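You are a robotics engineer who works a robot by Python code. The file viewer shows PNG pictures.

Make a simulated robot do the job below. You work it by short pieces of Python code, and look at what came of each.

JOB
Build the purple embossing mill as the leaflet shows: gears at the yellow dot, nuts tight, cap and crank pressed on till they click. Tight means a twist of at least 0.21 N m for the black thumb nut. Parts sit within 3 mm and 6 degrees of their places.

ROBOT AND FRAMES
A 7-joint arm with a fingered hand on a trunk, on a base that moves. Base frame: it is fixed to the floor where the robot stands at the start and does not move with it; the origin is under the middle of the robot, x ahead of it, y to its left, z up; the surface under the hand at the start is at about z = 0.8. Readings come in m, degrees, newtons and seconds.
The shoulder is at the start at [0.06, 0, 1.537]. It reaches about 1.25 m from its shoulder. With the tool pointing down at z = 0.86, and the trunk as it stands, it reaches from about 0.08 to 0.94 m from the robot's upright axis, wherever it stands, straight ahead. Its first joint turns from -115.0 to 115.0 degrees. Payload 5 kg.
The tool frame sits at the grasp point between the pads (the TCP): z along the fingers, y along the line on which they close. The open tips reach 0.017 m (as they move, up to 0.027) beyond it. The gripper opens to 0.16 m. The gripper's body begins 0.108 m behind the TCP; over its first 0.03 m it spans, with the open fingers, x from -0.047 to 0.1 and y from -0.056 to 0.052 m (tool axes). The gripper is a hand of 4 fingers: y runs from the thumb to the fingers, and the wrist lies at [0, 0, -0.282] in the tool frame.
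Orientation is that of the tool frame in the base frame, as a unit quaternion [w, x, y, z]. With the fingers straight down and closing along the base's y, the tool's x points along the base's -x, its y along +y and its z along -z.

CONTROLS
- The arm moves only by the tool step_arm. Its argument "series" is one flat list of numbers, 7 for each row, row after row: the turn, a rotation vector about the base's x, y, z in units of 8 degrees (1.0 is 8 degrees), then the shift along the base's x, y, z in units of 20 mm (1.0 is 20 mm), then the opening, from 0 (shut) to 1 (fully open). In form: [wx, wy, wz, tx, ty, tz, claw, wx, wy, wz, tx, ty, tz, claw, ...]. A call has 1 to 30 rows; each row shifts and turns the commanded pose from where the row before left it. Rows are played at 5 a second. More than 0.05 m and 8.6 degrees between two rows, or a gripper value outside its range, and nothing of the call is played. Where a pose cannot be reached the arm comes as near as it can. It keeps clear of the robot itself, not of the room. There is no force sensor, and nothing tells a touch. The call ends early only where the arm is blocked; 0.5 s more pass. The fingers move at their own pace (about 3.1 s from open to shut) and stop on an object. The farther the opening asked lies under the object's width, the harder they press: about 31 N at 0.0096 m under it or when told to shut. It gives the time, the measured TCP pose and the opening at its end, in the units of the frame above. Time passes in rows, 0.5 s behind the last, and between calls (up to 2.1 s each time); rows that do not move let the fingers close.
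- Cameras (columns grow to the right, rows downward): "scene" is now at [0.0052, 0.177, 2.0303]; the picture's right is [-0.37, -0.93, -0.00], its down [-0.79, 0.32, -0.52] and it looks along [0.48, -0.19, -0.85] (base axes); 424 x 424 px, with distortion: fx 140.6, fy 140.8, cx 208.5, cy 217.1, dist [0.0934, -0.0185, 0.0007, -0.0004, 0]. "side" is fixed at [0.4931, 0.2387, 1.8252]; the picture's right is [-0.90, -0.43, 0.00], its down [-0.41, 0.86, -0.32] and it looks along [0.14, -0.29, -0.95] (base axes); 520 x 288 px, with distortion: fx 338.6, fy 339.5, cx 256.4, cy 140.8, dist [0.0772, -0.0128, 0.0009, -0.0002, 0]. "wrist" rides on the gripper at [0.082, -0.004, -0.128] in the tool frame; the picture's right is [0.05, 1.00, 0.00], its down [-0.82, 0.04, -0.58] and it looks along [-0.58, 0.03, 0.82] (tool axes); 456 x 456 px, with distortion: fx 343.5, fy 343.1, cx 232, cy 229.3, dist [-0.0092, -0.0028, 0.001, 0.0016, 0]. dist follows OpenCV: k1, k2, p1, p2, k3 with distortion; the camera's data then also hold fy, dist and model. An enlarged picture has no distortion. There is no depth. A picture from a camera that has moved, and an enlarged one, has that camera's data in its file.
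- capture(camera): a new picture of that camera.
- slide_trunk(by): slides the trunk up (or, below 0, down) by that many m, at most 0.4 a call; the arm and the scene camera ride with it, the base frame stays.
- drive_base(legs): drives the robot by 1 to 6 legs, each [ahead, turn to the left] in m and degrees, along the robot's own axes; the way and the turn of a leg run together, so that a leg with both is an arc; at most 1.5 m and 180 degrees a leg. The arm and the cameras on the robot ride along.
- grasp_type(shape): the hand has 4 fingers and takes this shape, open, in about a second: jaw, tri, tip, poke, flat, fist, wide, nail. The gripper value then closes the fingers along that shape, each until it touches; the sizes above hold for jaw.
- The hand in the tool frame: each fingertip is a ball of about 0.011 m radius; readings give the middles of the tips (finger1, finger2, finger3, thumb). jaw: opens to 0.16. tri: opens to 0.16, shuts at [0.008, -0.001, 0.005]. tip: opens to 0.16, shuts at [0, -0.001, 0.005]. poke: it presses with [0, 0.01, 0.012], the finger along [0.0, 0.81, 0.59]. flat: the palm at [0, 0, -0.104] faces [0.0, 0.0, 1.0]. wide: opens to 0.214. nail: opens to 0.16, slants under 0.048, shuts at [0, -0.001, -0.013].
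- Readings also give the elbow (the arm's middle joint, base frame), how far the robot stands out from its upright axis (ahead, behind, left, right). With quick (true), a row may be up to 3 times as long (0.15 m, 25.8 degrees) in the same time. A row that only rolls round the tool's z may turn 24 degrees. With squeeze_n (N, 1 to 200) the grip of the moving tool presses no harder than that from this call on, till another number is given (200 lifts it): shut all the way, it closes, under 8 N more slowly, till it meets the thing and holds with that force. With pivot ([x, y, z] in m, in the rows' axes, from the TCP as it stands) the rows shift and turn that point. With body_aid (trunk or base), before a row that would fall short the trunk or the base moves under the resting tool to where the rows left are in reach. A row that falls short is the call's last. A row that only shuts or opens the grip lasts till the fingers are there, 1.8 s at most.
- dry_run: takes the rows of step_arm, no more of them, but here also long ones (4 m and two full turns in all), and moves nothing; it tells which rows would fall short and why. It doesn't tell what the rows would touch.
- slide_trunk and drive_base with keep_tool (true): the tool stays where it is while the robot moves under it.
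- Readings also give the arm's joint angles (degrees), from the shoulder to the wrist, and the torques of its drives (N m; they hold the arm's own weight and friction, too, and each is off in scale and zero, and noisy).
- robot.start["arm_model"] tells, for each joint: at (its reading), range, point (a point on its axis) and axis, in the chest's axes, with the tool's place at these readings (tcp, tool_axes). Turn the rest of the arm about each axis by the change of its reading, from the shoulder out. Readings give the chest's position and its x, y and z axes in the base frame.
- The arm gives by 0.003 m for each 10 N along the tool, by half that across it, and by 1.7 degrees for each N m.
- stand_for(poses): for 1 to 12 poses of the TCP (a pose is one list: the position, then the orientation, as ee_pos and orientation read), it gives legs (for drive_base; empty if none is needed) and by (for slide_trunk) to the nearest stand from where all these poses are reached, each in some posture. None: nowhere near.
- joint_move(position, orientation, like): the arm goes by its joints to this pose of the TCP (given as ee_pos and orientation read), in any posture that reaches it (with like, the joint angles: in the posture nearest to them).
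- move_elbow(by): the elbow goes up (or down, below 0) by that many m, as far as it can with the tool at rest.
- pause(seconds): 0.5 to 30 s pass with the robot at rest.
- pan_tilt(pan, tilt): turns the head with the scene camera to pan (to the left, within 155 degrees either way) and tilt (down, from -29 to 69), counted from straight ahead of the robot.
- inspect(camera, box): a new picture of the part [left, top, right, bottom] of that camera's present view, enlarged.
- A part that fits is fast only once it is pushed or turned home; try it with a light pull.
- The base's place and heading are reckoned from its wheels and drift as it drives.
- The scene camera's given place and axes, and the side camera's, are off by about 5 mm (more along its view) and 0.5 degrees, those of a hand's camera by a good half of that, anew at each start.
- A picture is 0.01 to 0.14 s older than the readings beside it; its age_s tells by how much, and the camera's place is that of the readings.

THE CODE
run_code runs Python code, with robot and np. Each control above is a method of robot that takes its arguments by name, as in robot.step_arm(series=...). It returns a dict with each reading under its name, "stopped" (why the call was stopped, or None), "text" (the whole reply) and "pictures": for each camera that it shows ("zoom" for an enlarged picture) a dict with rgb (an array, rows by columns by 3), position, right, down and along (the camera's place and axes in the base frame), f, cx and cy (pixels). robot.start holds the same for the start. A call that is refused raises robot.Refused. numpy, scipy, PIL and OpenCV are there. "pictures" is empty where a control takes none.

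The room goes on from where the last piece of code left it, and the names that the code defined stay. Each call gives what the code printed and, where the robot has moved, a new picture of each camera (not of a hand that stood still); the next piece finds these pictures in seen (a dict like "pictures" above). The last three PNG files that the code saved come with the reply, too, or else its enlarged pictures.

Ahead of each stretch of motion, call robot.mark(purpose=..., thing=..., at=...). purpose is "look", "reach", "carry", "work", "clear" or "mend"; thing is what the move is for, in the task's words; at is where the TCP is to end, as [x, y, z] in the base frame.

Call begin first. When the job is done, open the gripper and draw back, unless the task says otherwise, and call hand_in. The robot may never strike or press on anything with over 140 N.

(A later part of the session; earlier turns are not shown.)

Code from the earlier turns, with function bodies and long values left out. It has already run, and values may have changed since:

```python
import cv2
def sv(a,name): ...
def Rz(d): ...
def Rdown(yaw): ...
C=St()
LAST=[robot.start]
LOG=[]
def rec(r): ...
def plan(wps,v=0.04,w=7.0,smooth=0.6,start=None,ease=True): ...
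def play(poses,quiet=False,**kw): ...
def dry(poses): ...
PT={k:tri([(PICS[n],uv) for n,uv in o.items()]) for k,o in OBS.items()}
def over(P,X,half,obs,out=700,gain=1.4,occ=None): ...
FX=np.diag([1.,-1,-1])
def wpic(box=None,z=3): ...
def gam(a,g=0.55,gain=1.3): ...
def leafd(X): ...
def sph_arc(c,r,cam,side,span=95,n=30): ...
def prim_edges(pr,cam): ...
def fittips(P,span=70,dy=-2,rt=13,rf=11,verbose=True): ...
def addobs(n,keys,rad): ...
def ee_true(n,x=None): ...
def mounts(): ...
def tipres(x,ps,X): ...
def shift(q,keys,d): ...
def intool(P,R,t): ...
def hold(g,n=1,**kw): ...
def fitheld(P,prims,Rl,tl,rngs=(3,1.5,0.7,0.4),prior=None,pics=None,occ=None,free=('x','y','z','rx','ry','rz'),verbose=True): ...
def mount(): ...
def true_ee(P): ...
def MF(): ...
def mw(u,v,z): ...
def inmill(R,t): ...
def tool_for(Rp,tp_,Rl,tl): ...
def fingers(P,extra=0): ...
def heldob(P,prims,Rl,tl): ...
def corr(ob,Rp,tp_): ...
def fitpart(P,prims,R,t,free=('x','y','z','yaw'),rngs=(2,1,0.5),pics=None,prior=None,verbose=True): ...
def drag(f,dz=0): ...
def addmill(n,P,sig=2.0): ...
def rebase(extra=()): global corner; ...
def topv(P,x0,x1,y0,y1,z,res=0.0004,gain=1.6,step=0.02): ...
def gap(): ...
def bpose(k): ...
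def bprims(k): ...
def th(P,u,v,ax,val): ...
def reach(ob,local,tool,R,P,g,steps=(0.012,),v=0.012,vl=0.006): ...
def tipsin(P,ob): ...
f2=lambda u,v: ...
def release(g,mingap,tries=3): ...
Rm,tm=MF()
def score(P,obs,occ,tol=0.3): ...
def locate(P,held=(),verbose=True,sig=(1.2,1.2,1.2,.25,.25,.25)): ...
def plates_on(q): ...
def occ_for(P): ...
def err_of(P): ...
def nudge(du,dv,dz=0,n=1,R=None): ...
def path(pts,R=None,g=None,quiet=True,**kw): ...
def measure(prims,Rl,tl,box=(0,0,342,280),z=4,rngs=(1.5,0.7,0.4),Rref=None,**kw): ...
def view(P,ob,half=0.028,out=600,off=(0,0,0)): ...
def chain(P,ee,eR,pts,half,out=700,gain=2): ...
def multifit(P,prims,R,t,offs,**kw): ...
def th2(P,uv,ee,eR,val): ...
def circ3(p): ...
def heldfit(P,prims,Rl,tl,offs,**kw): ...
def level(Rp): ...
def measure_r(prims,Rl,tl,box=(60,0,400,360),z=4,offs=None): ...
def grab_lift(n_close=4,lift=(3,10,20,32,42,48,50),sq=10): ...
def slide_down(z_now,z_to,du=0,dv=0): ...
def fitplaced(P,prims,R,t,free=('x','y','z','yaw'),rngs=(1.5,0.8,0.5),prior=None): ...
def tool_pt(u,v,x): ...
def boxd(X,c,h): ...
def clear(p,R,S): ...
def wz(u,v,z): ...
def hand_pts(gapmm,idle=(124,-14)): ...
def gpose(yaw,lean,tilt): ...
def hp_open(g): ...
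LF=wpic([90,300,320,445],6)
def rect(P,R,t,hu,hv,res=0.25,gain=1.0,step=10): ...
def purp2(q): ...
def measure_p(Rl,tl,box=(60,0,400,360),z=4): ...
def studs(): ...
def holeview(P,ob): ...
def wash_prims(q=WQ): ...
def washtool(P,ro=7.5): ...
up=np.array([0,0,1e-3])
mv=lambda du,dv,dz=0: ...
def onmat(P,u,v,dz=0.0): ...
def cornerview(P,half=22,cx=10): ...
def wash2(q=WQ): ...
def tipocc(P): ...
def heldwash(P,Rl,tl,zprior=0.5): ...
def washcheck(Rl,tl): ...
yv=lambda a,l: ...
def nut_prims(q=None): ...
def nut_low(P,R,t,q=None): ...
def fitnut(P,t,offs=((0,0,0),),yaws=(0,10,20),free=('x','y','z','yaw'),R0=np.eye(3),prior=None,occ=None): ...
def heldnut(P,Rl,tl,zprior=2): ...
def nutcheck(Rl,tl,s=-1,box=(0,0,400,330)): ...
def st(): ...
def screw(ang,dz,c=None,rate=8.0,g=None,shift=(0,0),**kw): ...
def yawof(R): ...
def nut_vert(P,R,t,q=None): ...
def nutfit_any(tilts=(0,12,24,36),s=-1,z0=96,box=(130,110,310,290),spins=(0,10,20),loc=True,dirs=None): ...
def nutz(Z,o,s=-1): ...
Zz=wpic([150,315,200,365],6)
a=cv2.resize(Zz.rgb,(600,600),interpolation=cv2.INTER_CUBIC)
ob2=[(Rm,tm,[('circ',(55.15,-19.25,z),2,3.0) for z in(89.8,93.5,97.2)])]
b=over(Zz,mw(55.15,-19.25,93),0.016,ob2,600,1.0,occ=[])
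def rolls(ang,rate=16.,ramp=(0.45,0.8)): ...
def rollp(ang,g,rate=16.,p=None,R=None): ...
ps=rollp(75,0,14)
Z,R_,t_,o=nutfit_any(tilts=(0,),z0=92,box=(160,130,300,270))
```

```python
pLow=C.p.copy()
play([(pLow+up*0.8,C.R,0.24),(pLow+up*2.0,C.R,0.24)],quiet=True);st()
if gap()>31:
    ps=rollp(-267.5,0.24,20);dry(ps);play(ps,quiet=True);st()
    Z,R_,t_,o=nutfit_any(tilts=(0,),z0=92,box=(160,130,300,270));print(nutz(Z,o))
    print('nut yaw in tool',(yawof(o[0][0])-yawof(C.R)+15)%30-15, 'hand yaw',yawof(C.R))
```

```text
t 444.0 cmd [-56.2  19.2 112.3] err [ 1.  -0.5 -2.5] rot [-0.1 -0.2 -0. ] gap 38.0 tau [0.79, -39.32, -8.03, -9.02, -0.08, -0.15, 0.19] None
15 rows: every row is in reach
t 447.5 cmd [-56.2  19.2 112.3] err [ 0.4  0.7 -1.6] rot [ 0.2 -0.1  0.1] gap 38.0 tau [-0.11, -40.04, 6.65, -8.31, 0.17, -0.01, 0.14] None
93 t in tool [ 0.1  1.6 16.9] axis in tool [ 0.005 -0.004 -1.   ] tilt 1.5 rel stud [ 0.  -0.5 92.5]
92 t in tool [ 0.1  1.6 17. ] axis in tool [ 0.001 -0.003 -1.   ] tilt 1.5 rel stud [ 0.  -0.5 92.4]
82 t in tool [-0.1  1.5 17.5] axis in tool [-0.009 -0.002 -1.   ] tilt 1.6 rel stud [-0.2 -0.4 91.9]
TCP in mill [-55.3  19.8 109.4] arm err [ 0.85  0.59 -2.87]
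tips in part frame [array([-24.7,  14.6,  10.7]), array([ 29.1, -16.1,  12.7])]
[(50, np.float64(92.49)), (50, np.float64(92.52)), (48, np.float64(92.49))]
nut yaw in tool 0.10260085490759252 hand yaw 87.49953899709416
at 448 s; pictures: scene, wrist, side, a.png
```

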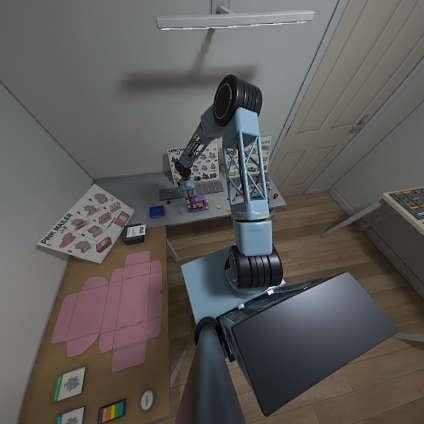

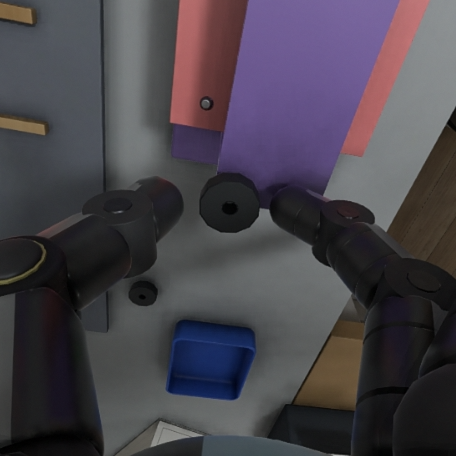

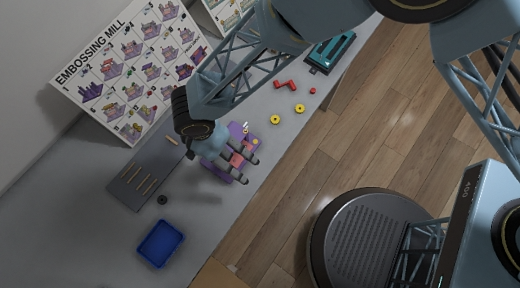

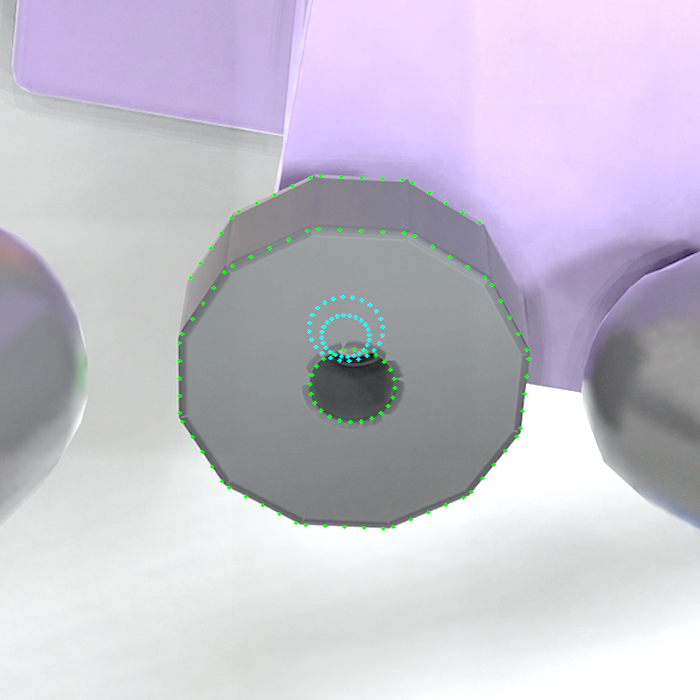

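```python
def report(s=-1,z0=91):
    global Z,o
    Z,R_,t_,o=nutfit_any(tilts=(0,),s=s,z0=z0,box=(160,130,300,270));print(nutz(Z,o,s))
    print('nut yaw in tool',round((yawof(o[0][0])-yawof(C.R)+15)%30-15,1), 'hand yaw',round(yawof(C.R),1))
def stroke(pL,ang=270,sq=14,rate=18,back=True,g=0.24):
    play([(pL,C.R,0)]*2,quiet=True,squeeze_n=sq);print('closed gap',round(gap(),1))
    play(rollp(ang,0,rate),quiet=True);st()
    if back: unwind(pL,ang,g)
def unwind(pL,ang,g=0.24):
    play([(pL+up*0.6,C.R,g),(pL+up*1.6,C.R,g)],quiet=True);assert gap()>31
    play(rollp(-ang,g,22),quiet=True);st()
pL=mw(-56.1,18.6,111.0)
stroke(pL);report()
```

```text
closed gap 24.0
t 452.3 cmd [-56.1  18.6 111. ] err [ 1.7  1.7 -2.1] rot [-0.1  0.3 -0.6] gap 18.8 tau [0.48, -43.6, -10.4, -13.49, 0.51, -1.28, 0.22] None
t 457.1 cmd [-56.1  18.6 112.6] err [ 1.1  0.4 -2.2] rot [0.  0.1 0.2] gap 37.0 tau [1.19, -40.74, 6.03, -9.43, 0.06, 0.13, 0.21] None
93 t in tool [-1.   1.5 17.5] axis in tool [ 0.011 -0.008 -1.   ] tilt 1.2 rel stud [ 0.  -0.5 91.7]
93 t in tool [-1.1  1.4 17.7] axis in tool [ 0.015 -0.007 -1.   ] tilt 1.4 rel stud [-0.1 -0.5 91.6]
78 t in tool [-1.3  1.4 18. ] axis in tool [ 0.005 -0.006 -1.   ] tilt 1.2 rel stud [-0.3 -0.5 91.2]
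TCP in mill [-54.3  19.8 109.2] arm err [ 1.84  1.22 -3.35]
tips in part frame [array([-28.3,  -1.9,  11. ]), array([32.7, -0.2, 13.8])]
[(49, np.float64(91.7)), (48, np.float64(91.67)), (49, np.float64(91.68))]
nut yaw in tool -1.8 hand yaw 87.5
at 457 s; pictures: scene, wrist, side, a.png
```

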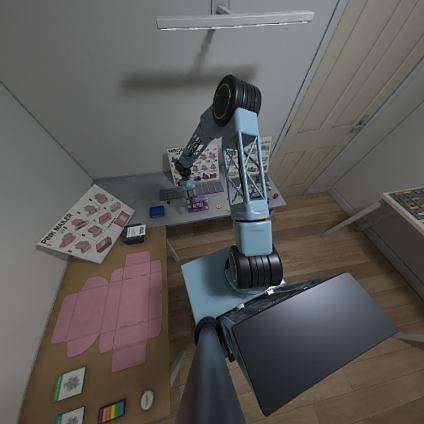

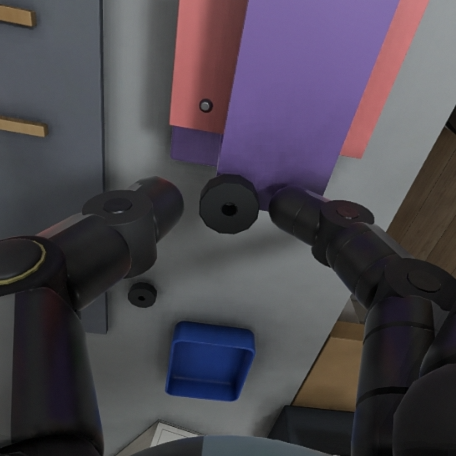

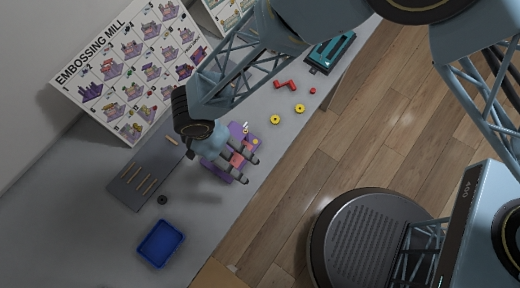

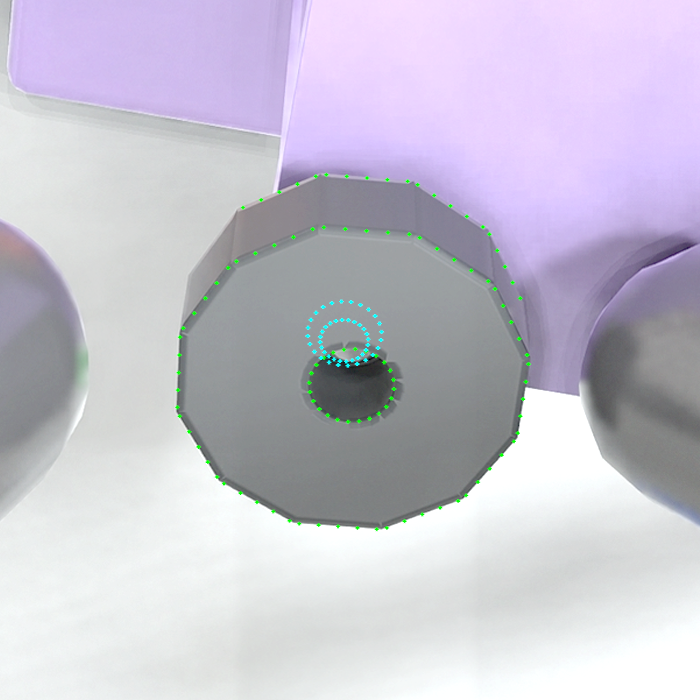

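```python
pL=mw(-56.5,18.4,111.0)
stroke(pL);report(z0=90.8)
```

```text
closed gap 23.0
t 462.0 cmd [-56.5  18.4 111. ] err [ 1.1  0.6 -1.8] rot [-0.2  0.  -0.5] gap 19.5 tau [-0.3, -42.66, -8.24, -10.62, 0.29, -0.23, 0.48] None
t 467.2 cmd [-56.5  18.4 112.6] err [ 1.3  0.9 -0.5] rot [-0.   0.2  0.2] gap 37.9 tau [1.17, -40.2, 6.63, -8.79, 0.14, 0.1, 0.18] None
95 t in tool [-0.5  2.1 18.9] axis in tool [ 0.017 -0.009 -1.   ] tilt 1.4 rel stud [-0.1 -0.6 90.8]
95 t in tool [-0.3  2.1 18.7] axis in tool [ 0.014 -0.012 -1.   ] tilt 1.2 rel stud [ 0.1 -0.6 91. ]
77 t in tool [-0.9  2.1 19.6] axis in tool [ 0.014 -0.008 -1.   ] tilt 1.3 rel stud [-0.5 -0.6 90.1]
TCP in mill [-54.9  20.3 109.8] arm err [ 1.61  1.89 -2.82]
tips in part frame [array([-24.9,  12.9,  13. ]), array([ 30.3, -15.1,  15.3])]
[(49, np.float64(90.86)), (49, np.float64(90.84)), (47, np.float64(90.82))]
nut yaw in tool -2.9 hand yaw 87.5
at 467 s; pictures: scene, wrist, side, a.png
```

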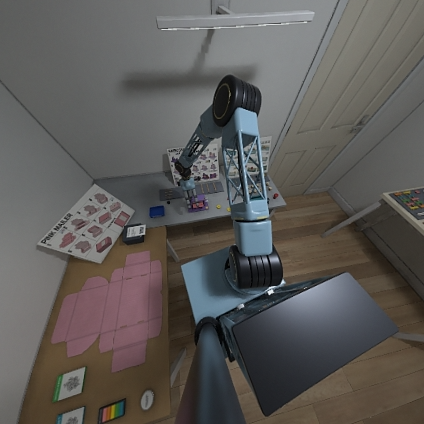

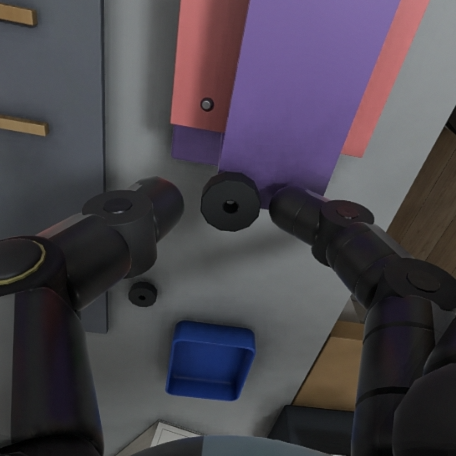

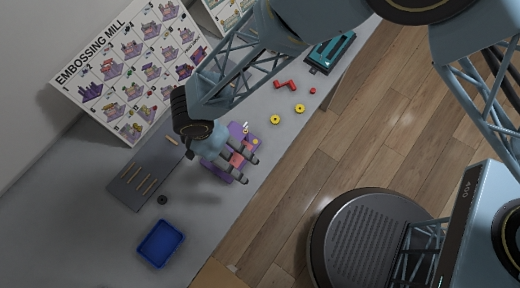

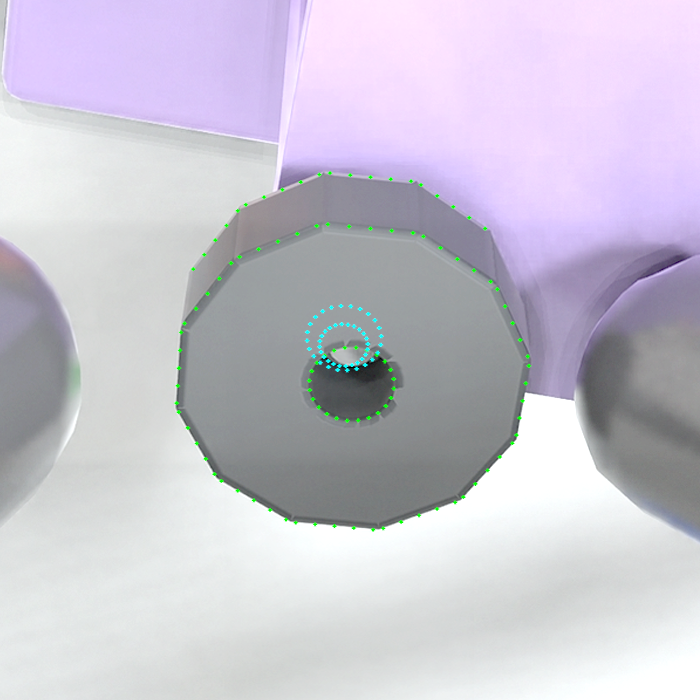

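```python
def lagz(s=-1,z0=90.3):
    """quick look: nut yaw relative to the tool, and whether the mill still fits"""
    global Z,o
    P=wpic([0,0,400,330],4);locate(P,[(np.eye(3),mw(s*55.15,-s*19.25,z0),[('sbox',(0,0,9),(16,16,6))])],verbose=True)
    Z=wpic([160,130,300,270],5);Z.p,Z.R=P.p,P.R;eR,ee=true_ee(Z);res=[]
    for a in (0,10,20):
        R=Rz(yawof(eR)+a);t=mw(s*55.15,-s*19.25,z0)
        q=fitpart(Z,nut_prims()+nut_low(Z,R,t),R,t,free=('x','y','z','yaw'),rngs=(1.5,0.8,0.4),prior={'x':0.5,'y':0.5},verbose=False);res.append((score(Z,q,tipocc(Z)),q))
    res.sort(key=lambda a:-a[0]);o=res[0][1];lag=(yawof(o[0][0])-yawof(eR)+15)%30-15
    t=np.array(LAST[0]['fingertips'])*1000
    print('score',round(res[0][0]),'nut',np.round(inmill(*o[0][:2])[0]-[s*55.15,-s*19.25,0],2),'lag',round(lag,1),'hand yaw',round(yawof(C.R),1),'TCPz',round((ee[2]-tm[2])*1000,1),'tips',t[1],t[3],'tau7',LAST[0]['joint torques'][6])
    sv(gam(over(Z,o[0][1]+up*8,0.028,o,600,1.6,occ=[]),0.65),'a.png');return lag
pL=mw(-56.5,18.0,110.6)
play([(pL,C.R,0)]*2,quiet=True,squeeze_n=20)
for k in range(3):
    play(rollp(90,0,16),quiet=True);st();lag=lagz()
    if abs(lag+1)>4:break
```

```text
t 470.1 cmd [-56.5  18.  110.6] err [ 1.4  0.9 -1.7] rot [ 0.3  0.  -0.2] gap 18.5 tau [0.79, -42.65, 2.49, -10.76, 0.35, -0.24, 0.21] None
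locate scores [292, 292, 292] TCP-read [-0.1   0.03 -1.96] rot [-0.24  0.23  0.12]
score 77 nut [-0.12  0.03 90.23] lag -3.2 hand yaw -2.5 TCPz 106.9 tips [-0.5 20.   5.5] [ -0.1 -22.5   4.4] tau7 0.21
t 472.1 cmd [-56.5  18.  110.6] err [ 1.5  1.  -1.7] rot [ 0.   0.1 -0.3] gap 18.5 tau [-0.77, -42.38, -2.32, -11.49, 0.3, -0.24, 0.14] None
locate scores [425, 425, 425] TCP-read [-0.17  0.67 -1.5 ] rot [ 0.2  -0.02  0.12]
score 68 nut [ 0.57 -0.17 89.94] lag -3.6 hand yaw -92.5 TCPz 107.4 tips [-0.5 20.   5.5] [ -0.1 -22.5   4.4] tau7 0.14
t 474.0 cmd [-56.5  18.  110.6] err [ 1.4  1.  -1.8] rot [ 0.   0.3 -0.7] gap 18.2 tau [-0.05, -41.73, -8.68, -10.14, 0.18, -0.28, -0.03] None
locate scores [287, 286, 285] TCP-read [ 0.52  0.9  -1.84] rot [-0.39 -0.11  0.46]
score 71 nut [-0.33 -0.22 90.17] lag -3.4 hand yaw 177.5 TCPz 106.9 tips [-0.5 20.   5.5] [  0.  -22.2   2.9] tau7 -0.03
at 474 s; pictures: scene, wrist, side, a.png
```

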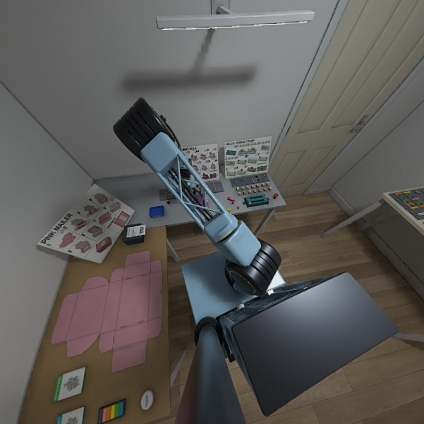

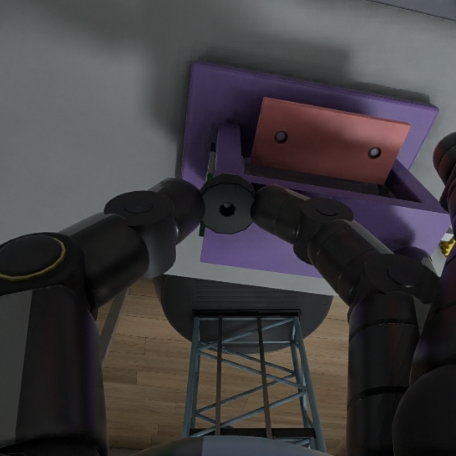

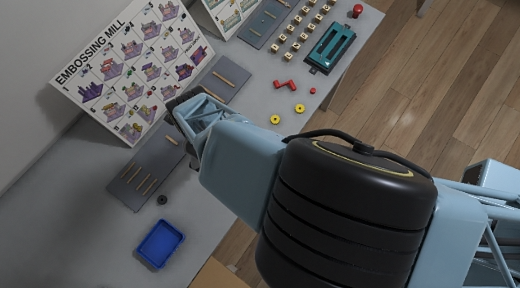

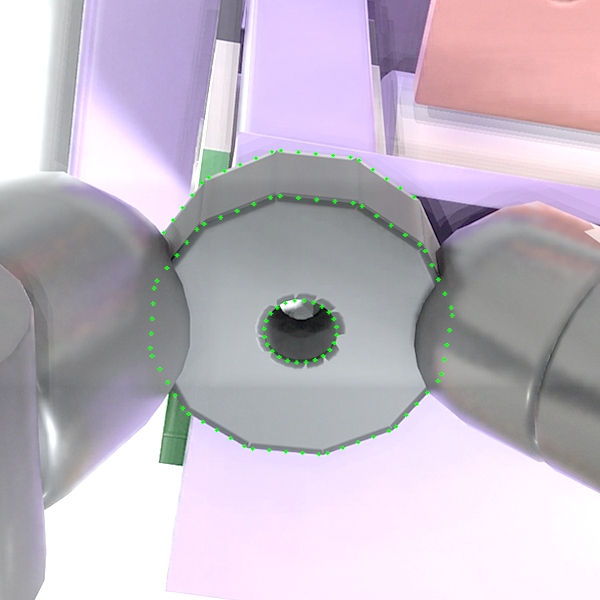

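```python
unwind(pL,270);report(z0=90.1)
```

```text
t 479.1 cmd [-56.5  18.  112.2] err [ 0.5  1.1 -1.9] rot [-0.2  0.   0.2] gap 36.8 tau [0.76, -38.69, 6.84, -9.37, -0.07, 0.22, 0.32] None
94 t in tool [ 0.2  0.6 19.2] axis in tool [ 0.011 -0.006 -1.   ] tilt 1.3 rel stud [-0.1 -0.4 90. ]
93 t in tool [ 0.4  0.7 19. ] axis in tool [ 0.011 -0.015 -1.   ] tilt 0.8 rel stud [ 0.1 -0.5 90.3]
79 t in tool [ 0.3  0.7 19.2] axis in tool [ 0.002 -0.022 -1.   ] tilt 0.2 rel stud [ 0.1 -0.6 90.1]
TCP in mill [-55.4  18.9 109.2] arm err [ 1.06  0.87 -2.96]
tips in part frame [array([-25.5,  12.9,  13.7]), array([ 29.1, -13.8,  15.2])]
[(56, np.float64(90.13)), (56, np.float64(90.1)), (55, np.float64(90.15))]
nut yaw in tool -4.2 hand yaw 87.5
at 479 s; pictures: scene, wrist, side, a.png
```

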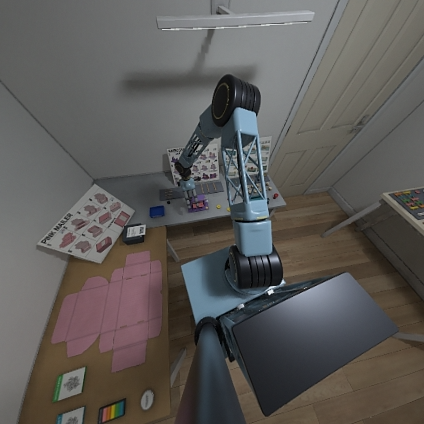

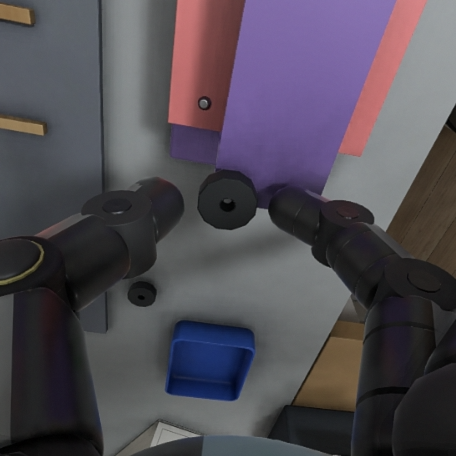

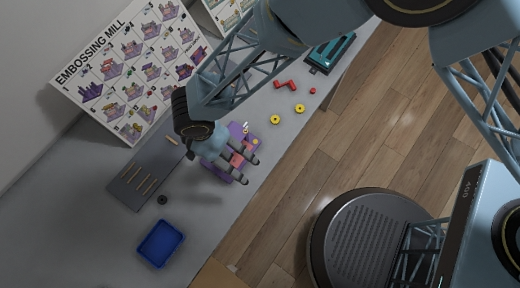

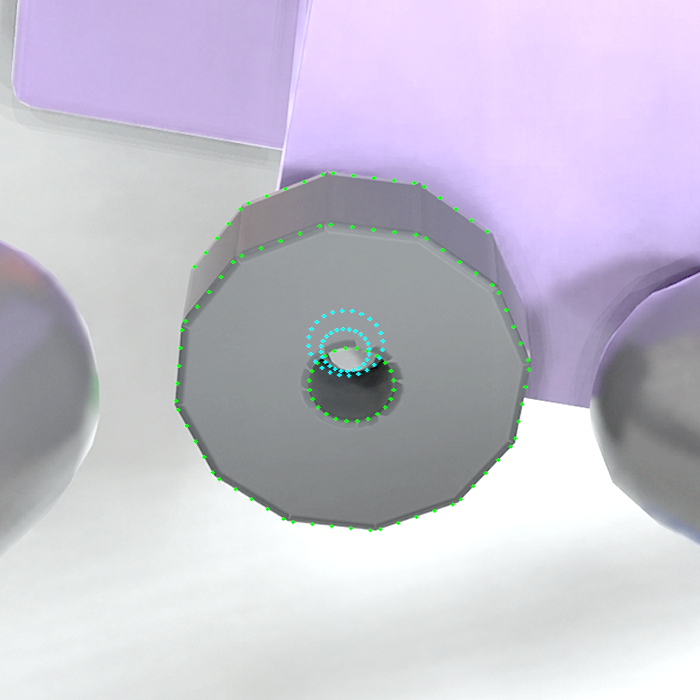

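```python
pL=mw(-56.5,18.2,110.6)
play([(pL,C.R@Rz(4),0)]*2,quiet=True,squeeze_n=20)
for k in range(6):
    play(rollp(40,0,14),quiet=True);st();lag=lagz(z0=89.9)
    if abs(lag)>3:break
```

```text
t 481.3 cmd [-56.5  18.2 110.6] err [ 1.6  1.4 -2.8] rot [ 0.3  0.1 -0.3] gap 19.6 tau [0.45, -41.17, 4.63, -10.99, -0.1, -0.05, 0.07] None
locate scores [168, 168, 168] TCP-read [-0.38  0.02 -1.36] rot [ 0.04  0.48 -0.  ]
score 76 nut [-0.21  0.23 89.19] lag -1.2 hand yaw 43.5 TCPz 106.4 tips [ 0.3 20.   5.9] [ -0.6 -23.6   2.9] tau7 0.07
t 482.7 cmd [-56.5  18.2 110.6] err [ 1.7  1.7 -2.7] rot [ 0.4  0.3 -0.2] gap 19.6 tau [0.49, -42.79, 2.87, -12.04, 0.19, -0.27, 0.13] None
locate scores [229, 229, 167] TCP-read [-0.89  0.31 -0.95] rot [-0.04  0.2   0.17]
score 76 nut [-0.04 -0.07 89.82] lag -0.9 hand yaw 3.5 TCPz 106.9 tips [ 0.3 20.   5.9] [ -0.6 -23.6   2.9] tau7 0.13
t 484.0 cmd [-56.5  18.2 110.6] err [ 1.7  1.9 -2.7] rot [ 0.2 -0.1 -0.2] gap 19.6 tau [0.82, -42.3, -0.36, -11.74, 0.12, -0.38, 0.09] None
locate scores [467, 467, 324] TCP-read [-1.05  0.48 -1.21] rot [-0.17  0.14  0.2 ]
score 74 nut [ 0.12 -0.13 89.5 ] lag -1.0 hand yaw -36.5 TCPz 106.7 tips [ 0.3 20.   5.9] [ -0.6 -23.6   2.9] tau7 0.09
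t 485.3 cmd [-56.5  18.2 110.6] err [ 1.8  2.  -2.7] rot [-0.2  0.1 -0.4] gap 19.6 tau [-0.62, -41.87, -2.56, -11.11, 0.26, -0.15, 0.26] None
locate scores [453, 453, 452] TCP-read [-1.12  0.92 -0.72] rot [0.19 0.06 0.32]
score 75 nut [ 0.19 -0.24 89.76] lag -1.7 hand yaw -76.5 TCPz 107.2 tips [ 0.3 20.   5.9] [ -0.6 -23.6   2.9] tau7 0.26
t 486.6 cmd [-56.5  18.2 110.6] err [ 1.9  1.8 -2.8] rot [ 0.1  0.2 -0.3] gap 19.6 tau [0.37, -41.69, -4.72, -11.72, 0.39, -0.29, 0.16] None
locate scores [331, 323, 320] TCP-read [-0.66  1.11 -0.65] rot [ 0.18 -0.03  0.32]
score 70 nut [ 0.59 -0.29 89.16] lag -1.7 hand yaw -116.5 TCPz 107.1 tips [ 0.3 20.   5.9] [ -0.6 -23.6   2.9] tau7 0.16
t 488.5 cmd [-56.5  18.2 110.6] err [ 2.1  1.6 -2. ] rot [-0.4  0.1 -0.3] gap 19.6 tau [0.28, -44.82, -7.96, -11.87, 0.19, -0.22, 0.22] None
locate scores [297, 297, 295] TCP-read [ 0.53  1.34 -0.48] rot [-0.26  0.46  0.2 ]
score 70 nut [-0.03  0.12 89.29] lag -1.8 hand yaw -156.5 TCPz 108.1 tips [ 0.3 20.   5.9] [ -0.6 -23.6   2.9] tau7 0.22
at 488 s; pictures: scene, wrist, side, a.png
```

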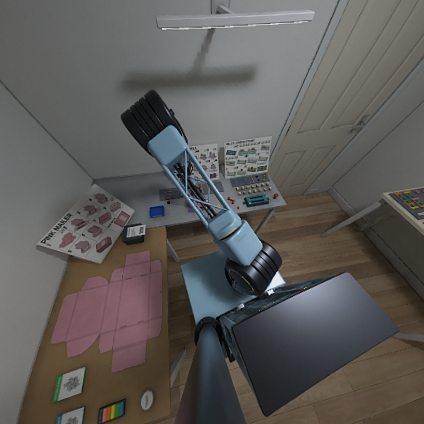

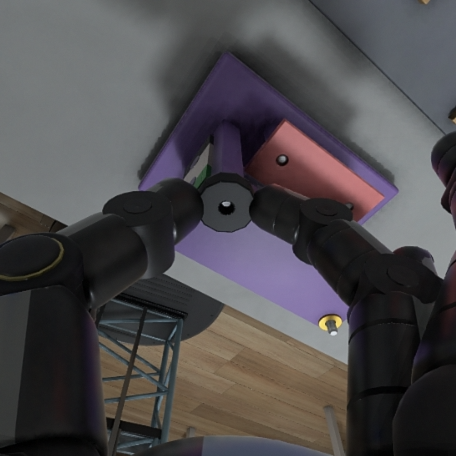

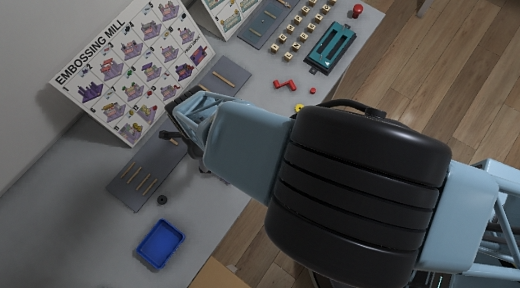

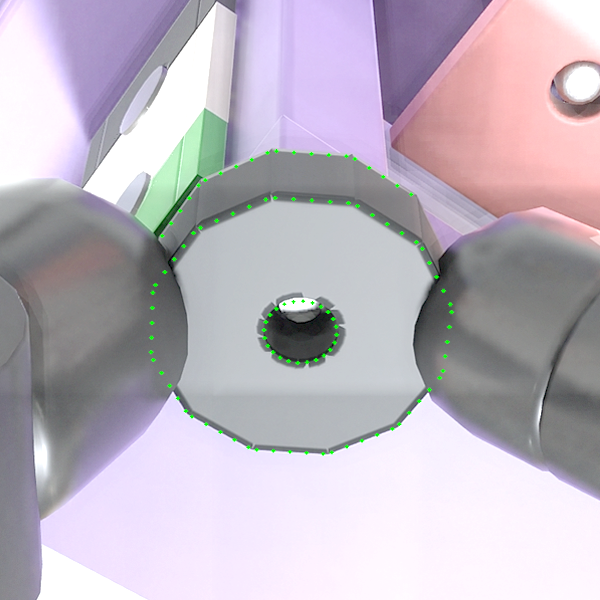

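```python
play(rollp(25,0,14),quiet=True);st();lag=lagz(z0=89.4)
if abs(lag+1.5)<2.5:
    unwind(pL,268);report(z0=89.3)
```

```text
t 489.6 cmd [-56.5  18.2 110.6] err [ 2.   1.5 -2.2] rot [ 0.   0.3 -0.1] gap 19.6 tau [-0.54, -42.45, -9.37, -11.81, 0.4, -0.23, 0.18] None
locate scores [288, 287, 271] TCP-read [-0.21  1.34 -1.05] rot [-0.36 -0.18  0.49]
score 71 nut [-0.34 -0.26 89.35] lag -2.2 hand yaw 178.5 TCPz 107.3 tips [ 0.3 20.   5.9] [ -0.6 -23.6   2.9] tau7 0.18
t 495.2 cmd [-56.5  18.2 112.2] err [ 0.2  0.9 -1.1] rot [-0.1 -0.1 -0.1] gap 37.7 tau [1.98, -38.67, 6.65, -9.19, 0.08, 0.04, 0.25] None
95 t in tool [ 0.1  0.7 20.4] axis in tool [ 0.02  -0.015 -1.   ] tilt 1.0 rel stud [-0.1 -0.5 89.5]
95 t in tool [ 0.1  0.7 20.5] axis in tool [ 0.022 -0.013 -1.   ] tilt 1.2 rel stud [-0.1 -0.4 89.4]
81 t in tool [-0.1  0.5 21.1] axis in tool [ 0.001 -0.002 -1.   ] tilt 1.3 rel stud [-0.3 -0.3 88.8]
TCP in mill [-55.5  18.9 109.9] arm err [ 1.04  0.74 -2.31]
tips in part frame [array([-29.7,   0.3,  13.3]), array([31.9,  0.7, 18. ])]
[(61, np.float64(89.38)), (62, np.float64(89.36)), (62, np.float64(89.44))]
nut yaw in tool 0.1 hand yaw 86.5
at 495 s; pictures: scene, wrist, side, a.png
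```

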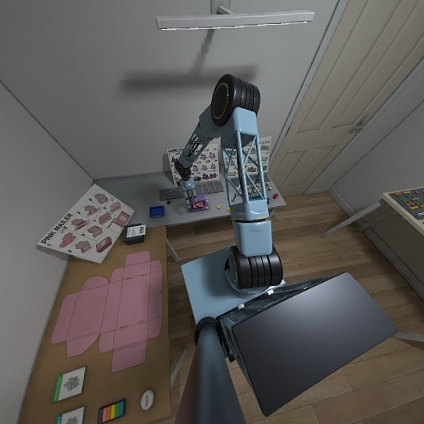

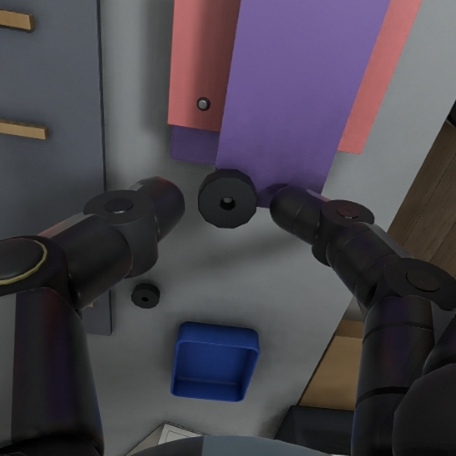

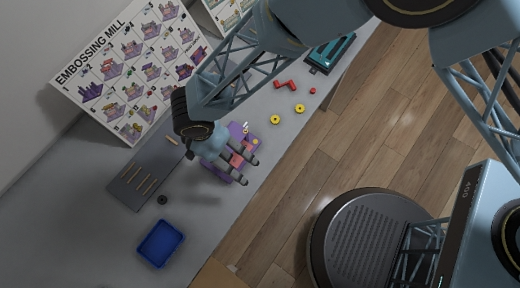

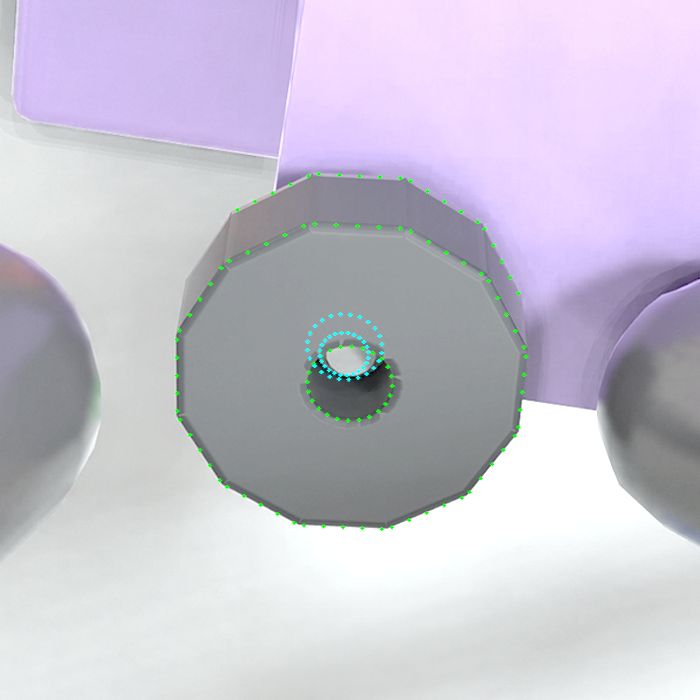

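```python
pL=mw(-56.6,18.0,110.2)
play([(pL,C.R,0)]*2,quiet=True,squeeze_n=20)
for k in range(6):
    play(rollp(40,0,14),quiet=True);st();lag=lagz(z0=89.1)
    if abs(lag+1)>2.5:break
```

```text
t 497.6 cmd [-56.6  18.  110.2] err [ 1.7  1.1 -2.8] rot [ 0.2  0.  -0.2] gap 19.7 tau [0.66, -41.23, 3.95, -11.18, -0.02, -0.19, 0.18] None
locate scores [166, 164, 164] TCP-read [ 0.12 -0.25 -0.66] rot [-0.    0.1   0.14]
score 79 nut [-0.2  -0.03 89.  ] lag -1.2 hand yaw 46.5 TCPz 106.7 tips [ 0.2 20.6  6.1] [ -0.3 -23.1   3.7] tau7 0.18
t 499.0 cmd [-56.6  18.  110.2] err [ 1.2  1.3 -3.2] rot [-0.1 -0.3 -0.3] gap 14.0 tau [1.16, -41.32, 1.47, -10.67, -0.14, -0.17, 0.23] None
locate scores [212, 211, 209] TCP-read [-0.38 -0.28 -0.24] rot [0.13 0.02 0.12]
score 67 nut [-0.01 -0.11 89.17] lag -1.6 hand yaw 6.5 TCPz 106.7 tips [ 0.  17.6  5.5] [  0.1 -20.4   3.5] tau7 0.23
t 500.6 cmd [-56.6  18.  110.2] err [ 1.3  1.6 -2.8] rot [ 0.  -0.2 -0.5] gap 14.0 tau [0.66, -42.27, 0.54, -11.01, 0.0, -0.28, 0.21] None
locate scores [454, 453, 451] TCP-read [-0.31  0.05 -0.87] rot [-0.16  0.27  0.3 ]
score 66 nut [ 0.23  0.21 88.35] lag -1.3 hand yaw -33.5 TCPz 106.5 tips [ 0.  17.6  5.5] [  0.1 -20.4   3.5] tau7 0.21
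t 502.1 cmd [-56.6  18.  110.2] err [ 1.9  1.6 -3.1] rot [0.2 0.  0. ] gap 14.0 tau [0.22, -40.8, -1.91, -9.18, 0.14, -0.22, 0.33] None
locate scores [410, 410, 410] TCP-read [-0.35  0.58 -0.44] rot [0.17 0.14 0.29]
score 70 nut [ 0.06 -0.18 89.11] lag -0.0 hand yaw -73.5 TCPz 106.6 tips [-0.3 17.6  6.1] [  0.1 -20.4   3.5] tau7 0.33
t 503.4 cmd [-56.6  18.  110.2] err [ 1.9  1.2 -3. ] rot [-0.1 -0.2  0.1] gap 15.9 tau [0.24, -40.3, -3.62, -10.22, 0.52, 0.33, 0.55] None
locate scores [356, 356, 355] TCP-read [-0.34  0.41 -0.96] rot [0.31 0.03 0.25]
score 64 nut [ 0.79 -0.49 88.03] lag 4.0 hand yaw -113.5 TCPz 106.2 tips [-0.5 19.5  5.5] [  0.1 -20.4   3.5] tau7 0.55
at 503 s; pictures: scene, wrist, side, a.png
```

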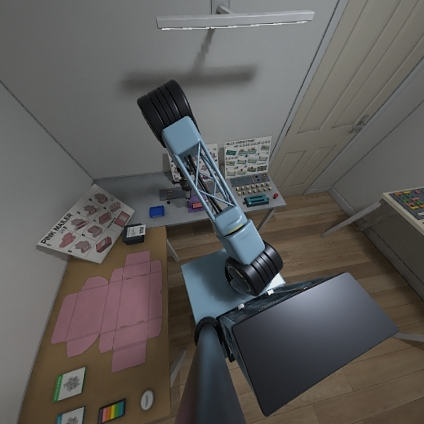

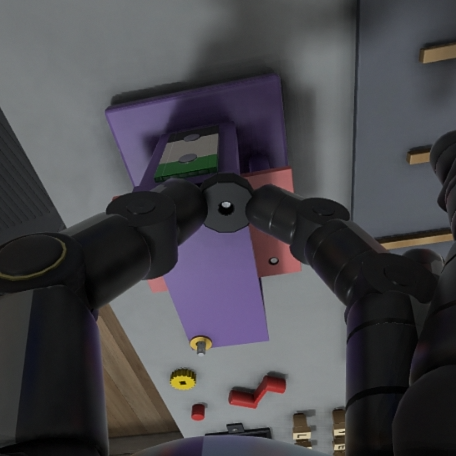

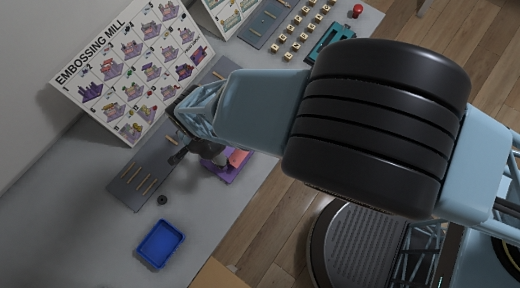

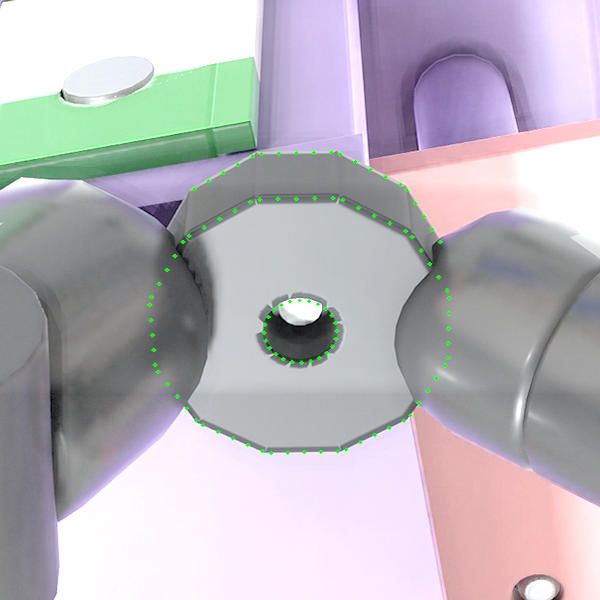

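```python
T=[]
for i in range(6):
    r=robot.capture(camera='side');T.append(r.get('joint torques'))
print(T[:3], r.get('t'))
base=[x['joint torques'][6] for x in LOG[-45:] if x.get('shape')=='tip']
print(np.round(base,2), np.mean(base[:-2]), np.std(base[:-2]))
```

```text
[None, None, None] None
[ 0.22  0.07  0.18  0.22  0.23  0.34  0.17  0.3   0.4   0.35  0.17  0.15  0.31  0.19  0.14  0.26  0.22  0.33  0.21  0.18  0.48  0.27  0.18  0.16  0.21  0.14 -0.03  0.26
  0.32  0.2   0.07  0.13  0.09  0.26  0.16  0.22  0.18  0.22  0.25  0.3   0.18  0.23  0.21  0.33  0.55] 0.21697674418604657 0.09077277749185447
at 503 s; pictures: none, as the robot has not moved
```

```python
y0=yawof(o[0][0])
play([(C.p,C.R@Rz(a),0) for a in (0.5,4,8,10)],quiet=True,squeeze_n=28);st()
T=[LAST[0]['joint torques'][6]]
for i in range(3):
    T.append(rec(robot.pause(seconds=0.5))['joint torques'][6])
print(T,np.mean(T)-0.217)
lag=lagz(z0=88.8);print('nut turned by',(y0-yawof(o[0][0])+15)%30-15)
```

```text
t 504.4 cmd [-56.6  18.  110.2] err [ 1.9  1.3 -2.6] rot [-0.1 -0.   0.6] gap 14.2 tau [0.63, -41.51, -4.88, -10.0, 0.37, -0.25, 0.55] None
[0.55, 0.6, 0.46, 0.52] 0.3155
locate scores [308, 307, 304] TCP-read [0.36 0.85 0.23] rot [0.21 0.09 0.23]
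score 61 nut [ 0.38 -0.07 88.88] lag 4.6 hand yaw -123.5 TCPz 107.8 tips [ 0.1 17.8  6. ] [  0.1 -20.4   3.5] tau7 0.52
nut turned by 8.740505425994613
at 506 s; pictures: scene, wrist, side, a.png
```

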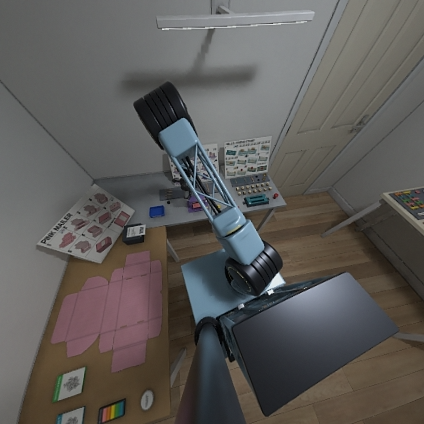

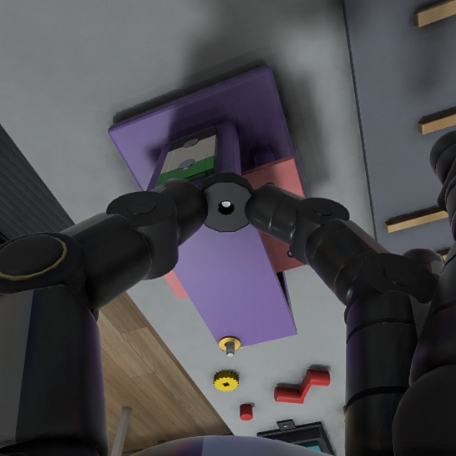

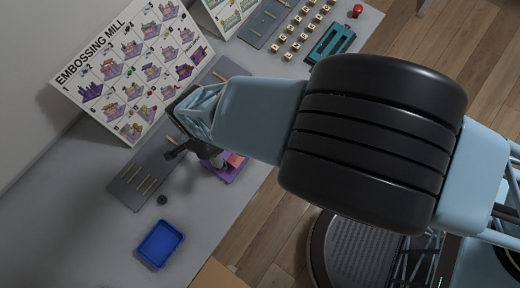

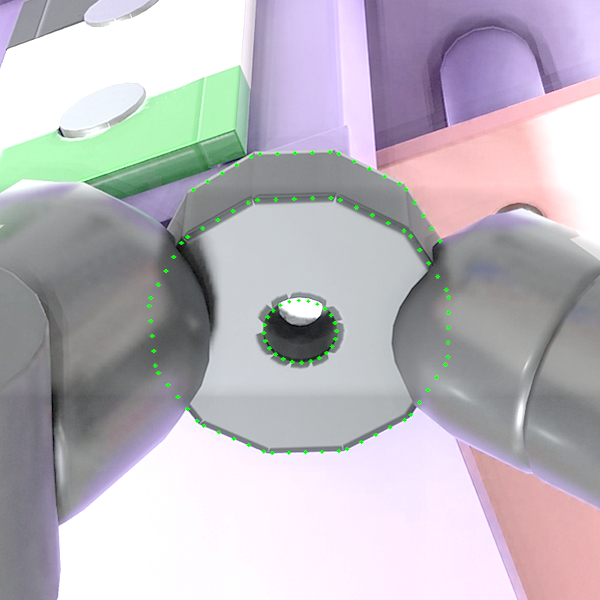

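```python
y0=yawof(o[0][0])
play([(C.p,C.R@Rz(a),0) for a in (4,9,12)],quiet=True);st()
T=[LAST[0]['joint torques'][6]]
for i in range(2):
    T.append(rec(robot.pause(seconds=0.5))['joint torques'][6])
print(T,np.mean(T)-0.217)
lag=lagz(z0=88.8);print('nut turned by',(y0-yawof(o[0][0])+10)%30-10)
```

```text
t 506.8 cmd [-56.6  18.  110.2] err [ 1.6  1.2 -2.5] rot [-0.1  0.   0.7] gap 15.1 tau [-1.15, -40.31, -4.62, -10.54, 0.9, -0.2, 0.61] None
[0.61, 0.75, 0.66] 0.45633333333333337
locate scores [316, 316, 286] TCP-read [0.76 0.91 0.59] rot [0.19 0.2  0.28]
score 62 nut [ 0.16  0.1  89.27] lag 6.4 hand yaw -135.5 TCPz 108.3 tips [ 0.6 18.7  5.7] [  0.1 -20.4   3.5] tau7 0.66
nut turned by 10.290113957300491
at 508 s; pictures: scene, wrist, side, a.png
```

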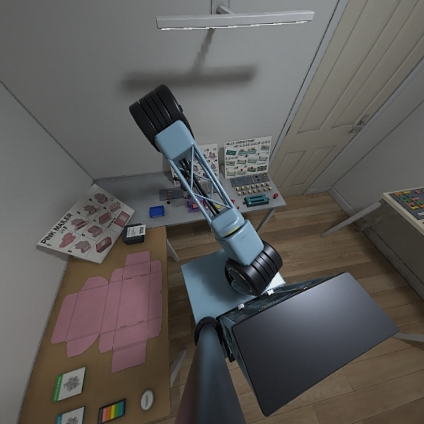

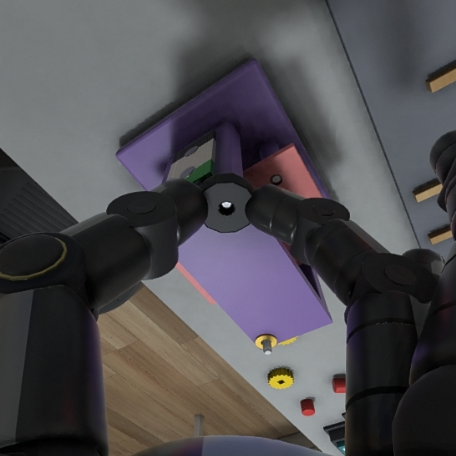

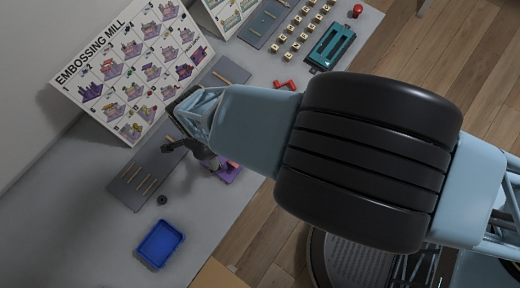

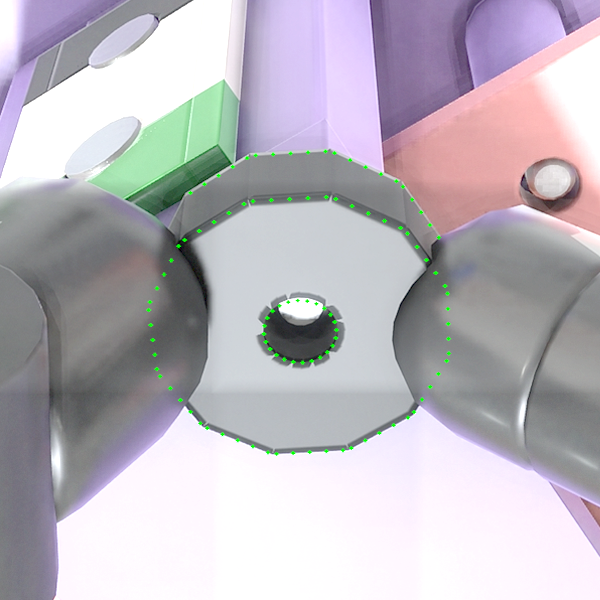

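```python
n2=np.r_[np.array(PT['nut2'])[:2],0.7983];print(n2)
robot.mark(purpose='clear',thing='first black thumb nut',at=[float(x) for x in C.p+up*30])
play([(C.p+up*0.3,C.R,0.24),(C.p+up*1.0,C.R,0.24)],quiet=True);print(gap());assert gap()>31
Rg=gpose(-45,0,2.5);pg=n2+up*15.3-Rg@[0,-0.0008,0.005]
robot.mark(purpose='reach',thing='second black thumb nut',at=[float(x) for x in pg])
ps=plan([(C.p+up*28,gpose(-130,0,1),0.24,0.015),(C.p+up*32+[0.03,0.07,0],gpose(-95,0,2),0.24),(pg+[-0.005,-0.012,0.07],gpose(-52,0,2.5),0.23),(pg+[0,0,0.028],Rg,0.225,0.014)],v=0.03,w=8)
dry(ps);print([round(clear(p-up*10,R,hand_pts(38))[0]) for p,R,g in ps])
play(ps,quiet=True);st()
W150=wpic([130,100,330,280],4)
offs=[(a,b,0) for a in(-3,0,3) for b in(-3,0,3)]
ob=fitnut(W150,n2,offs,prior={'z':0.7});tipsin(W150,[(Rdown(-45)@FX,ob[0][1])])
sv(gam(over(W150,ob[0][1]+up*10,0.03,ob,600,2),0.6),'a.png')
```

```text
[0.81486698 0.2212672  0.7983    ]
37.9
17 rows: every row is in reach
[14, 19, 25, 33, 45, 55, 64, 74, 83, 89, 92, 98, 101, 101, 101, 101, 101]
t 513.5 cmd [-238.1   75.6   34.5] err [ 1.9  0.6 -2.2] rot [ 0.   0.  -0.2] gap 36.0 tau [0.69, -47.23, -0.91, -11.5, 0.11, -0.21, 0.32] None
[96, 96, 93, 93, 93] [0.8158 0.22   0.7995] yaw -5.6
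tips in part frame [array([ -1. , -27.8,  40. ]), array([-1.5, 32.2, 39.4])]
at 514 s; pictures: scene, wrist, side, a.png
```

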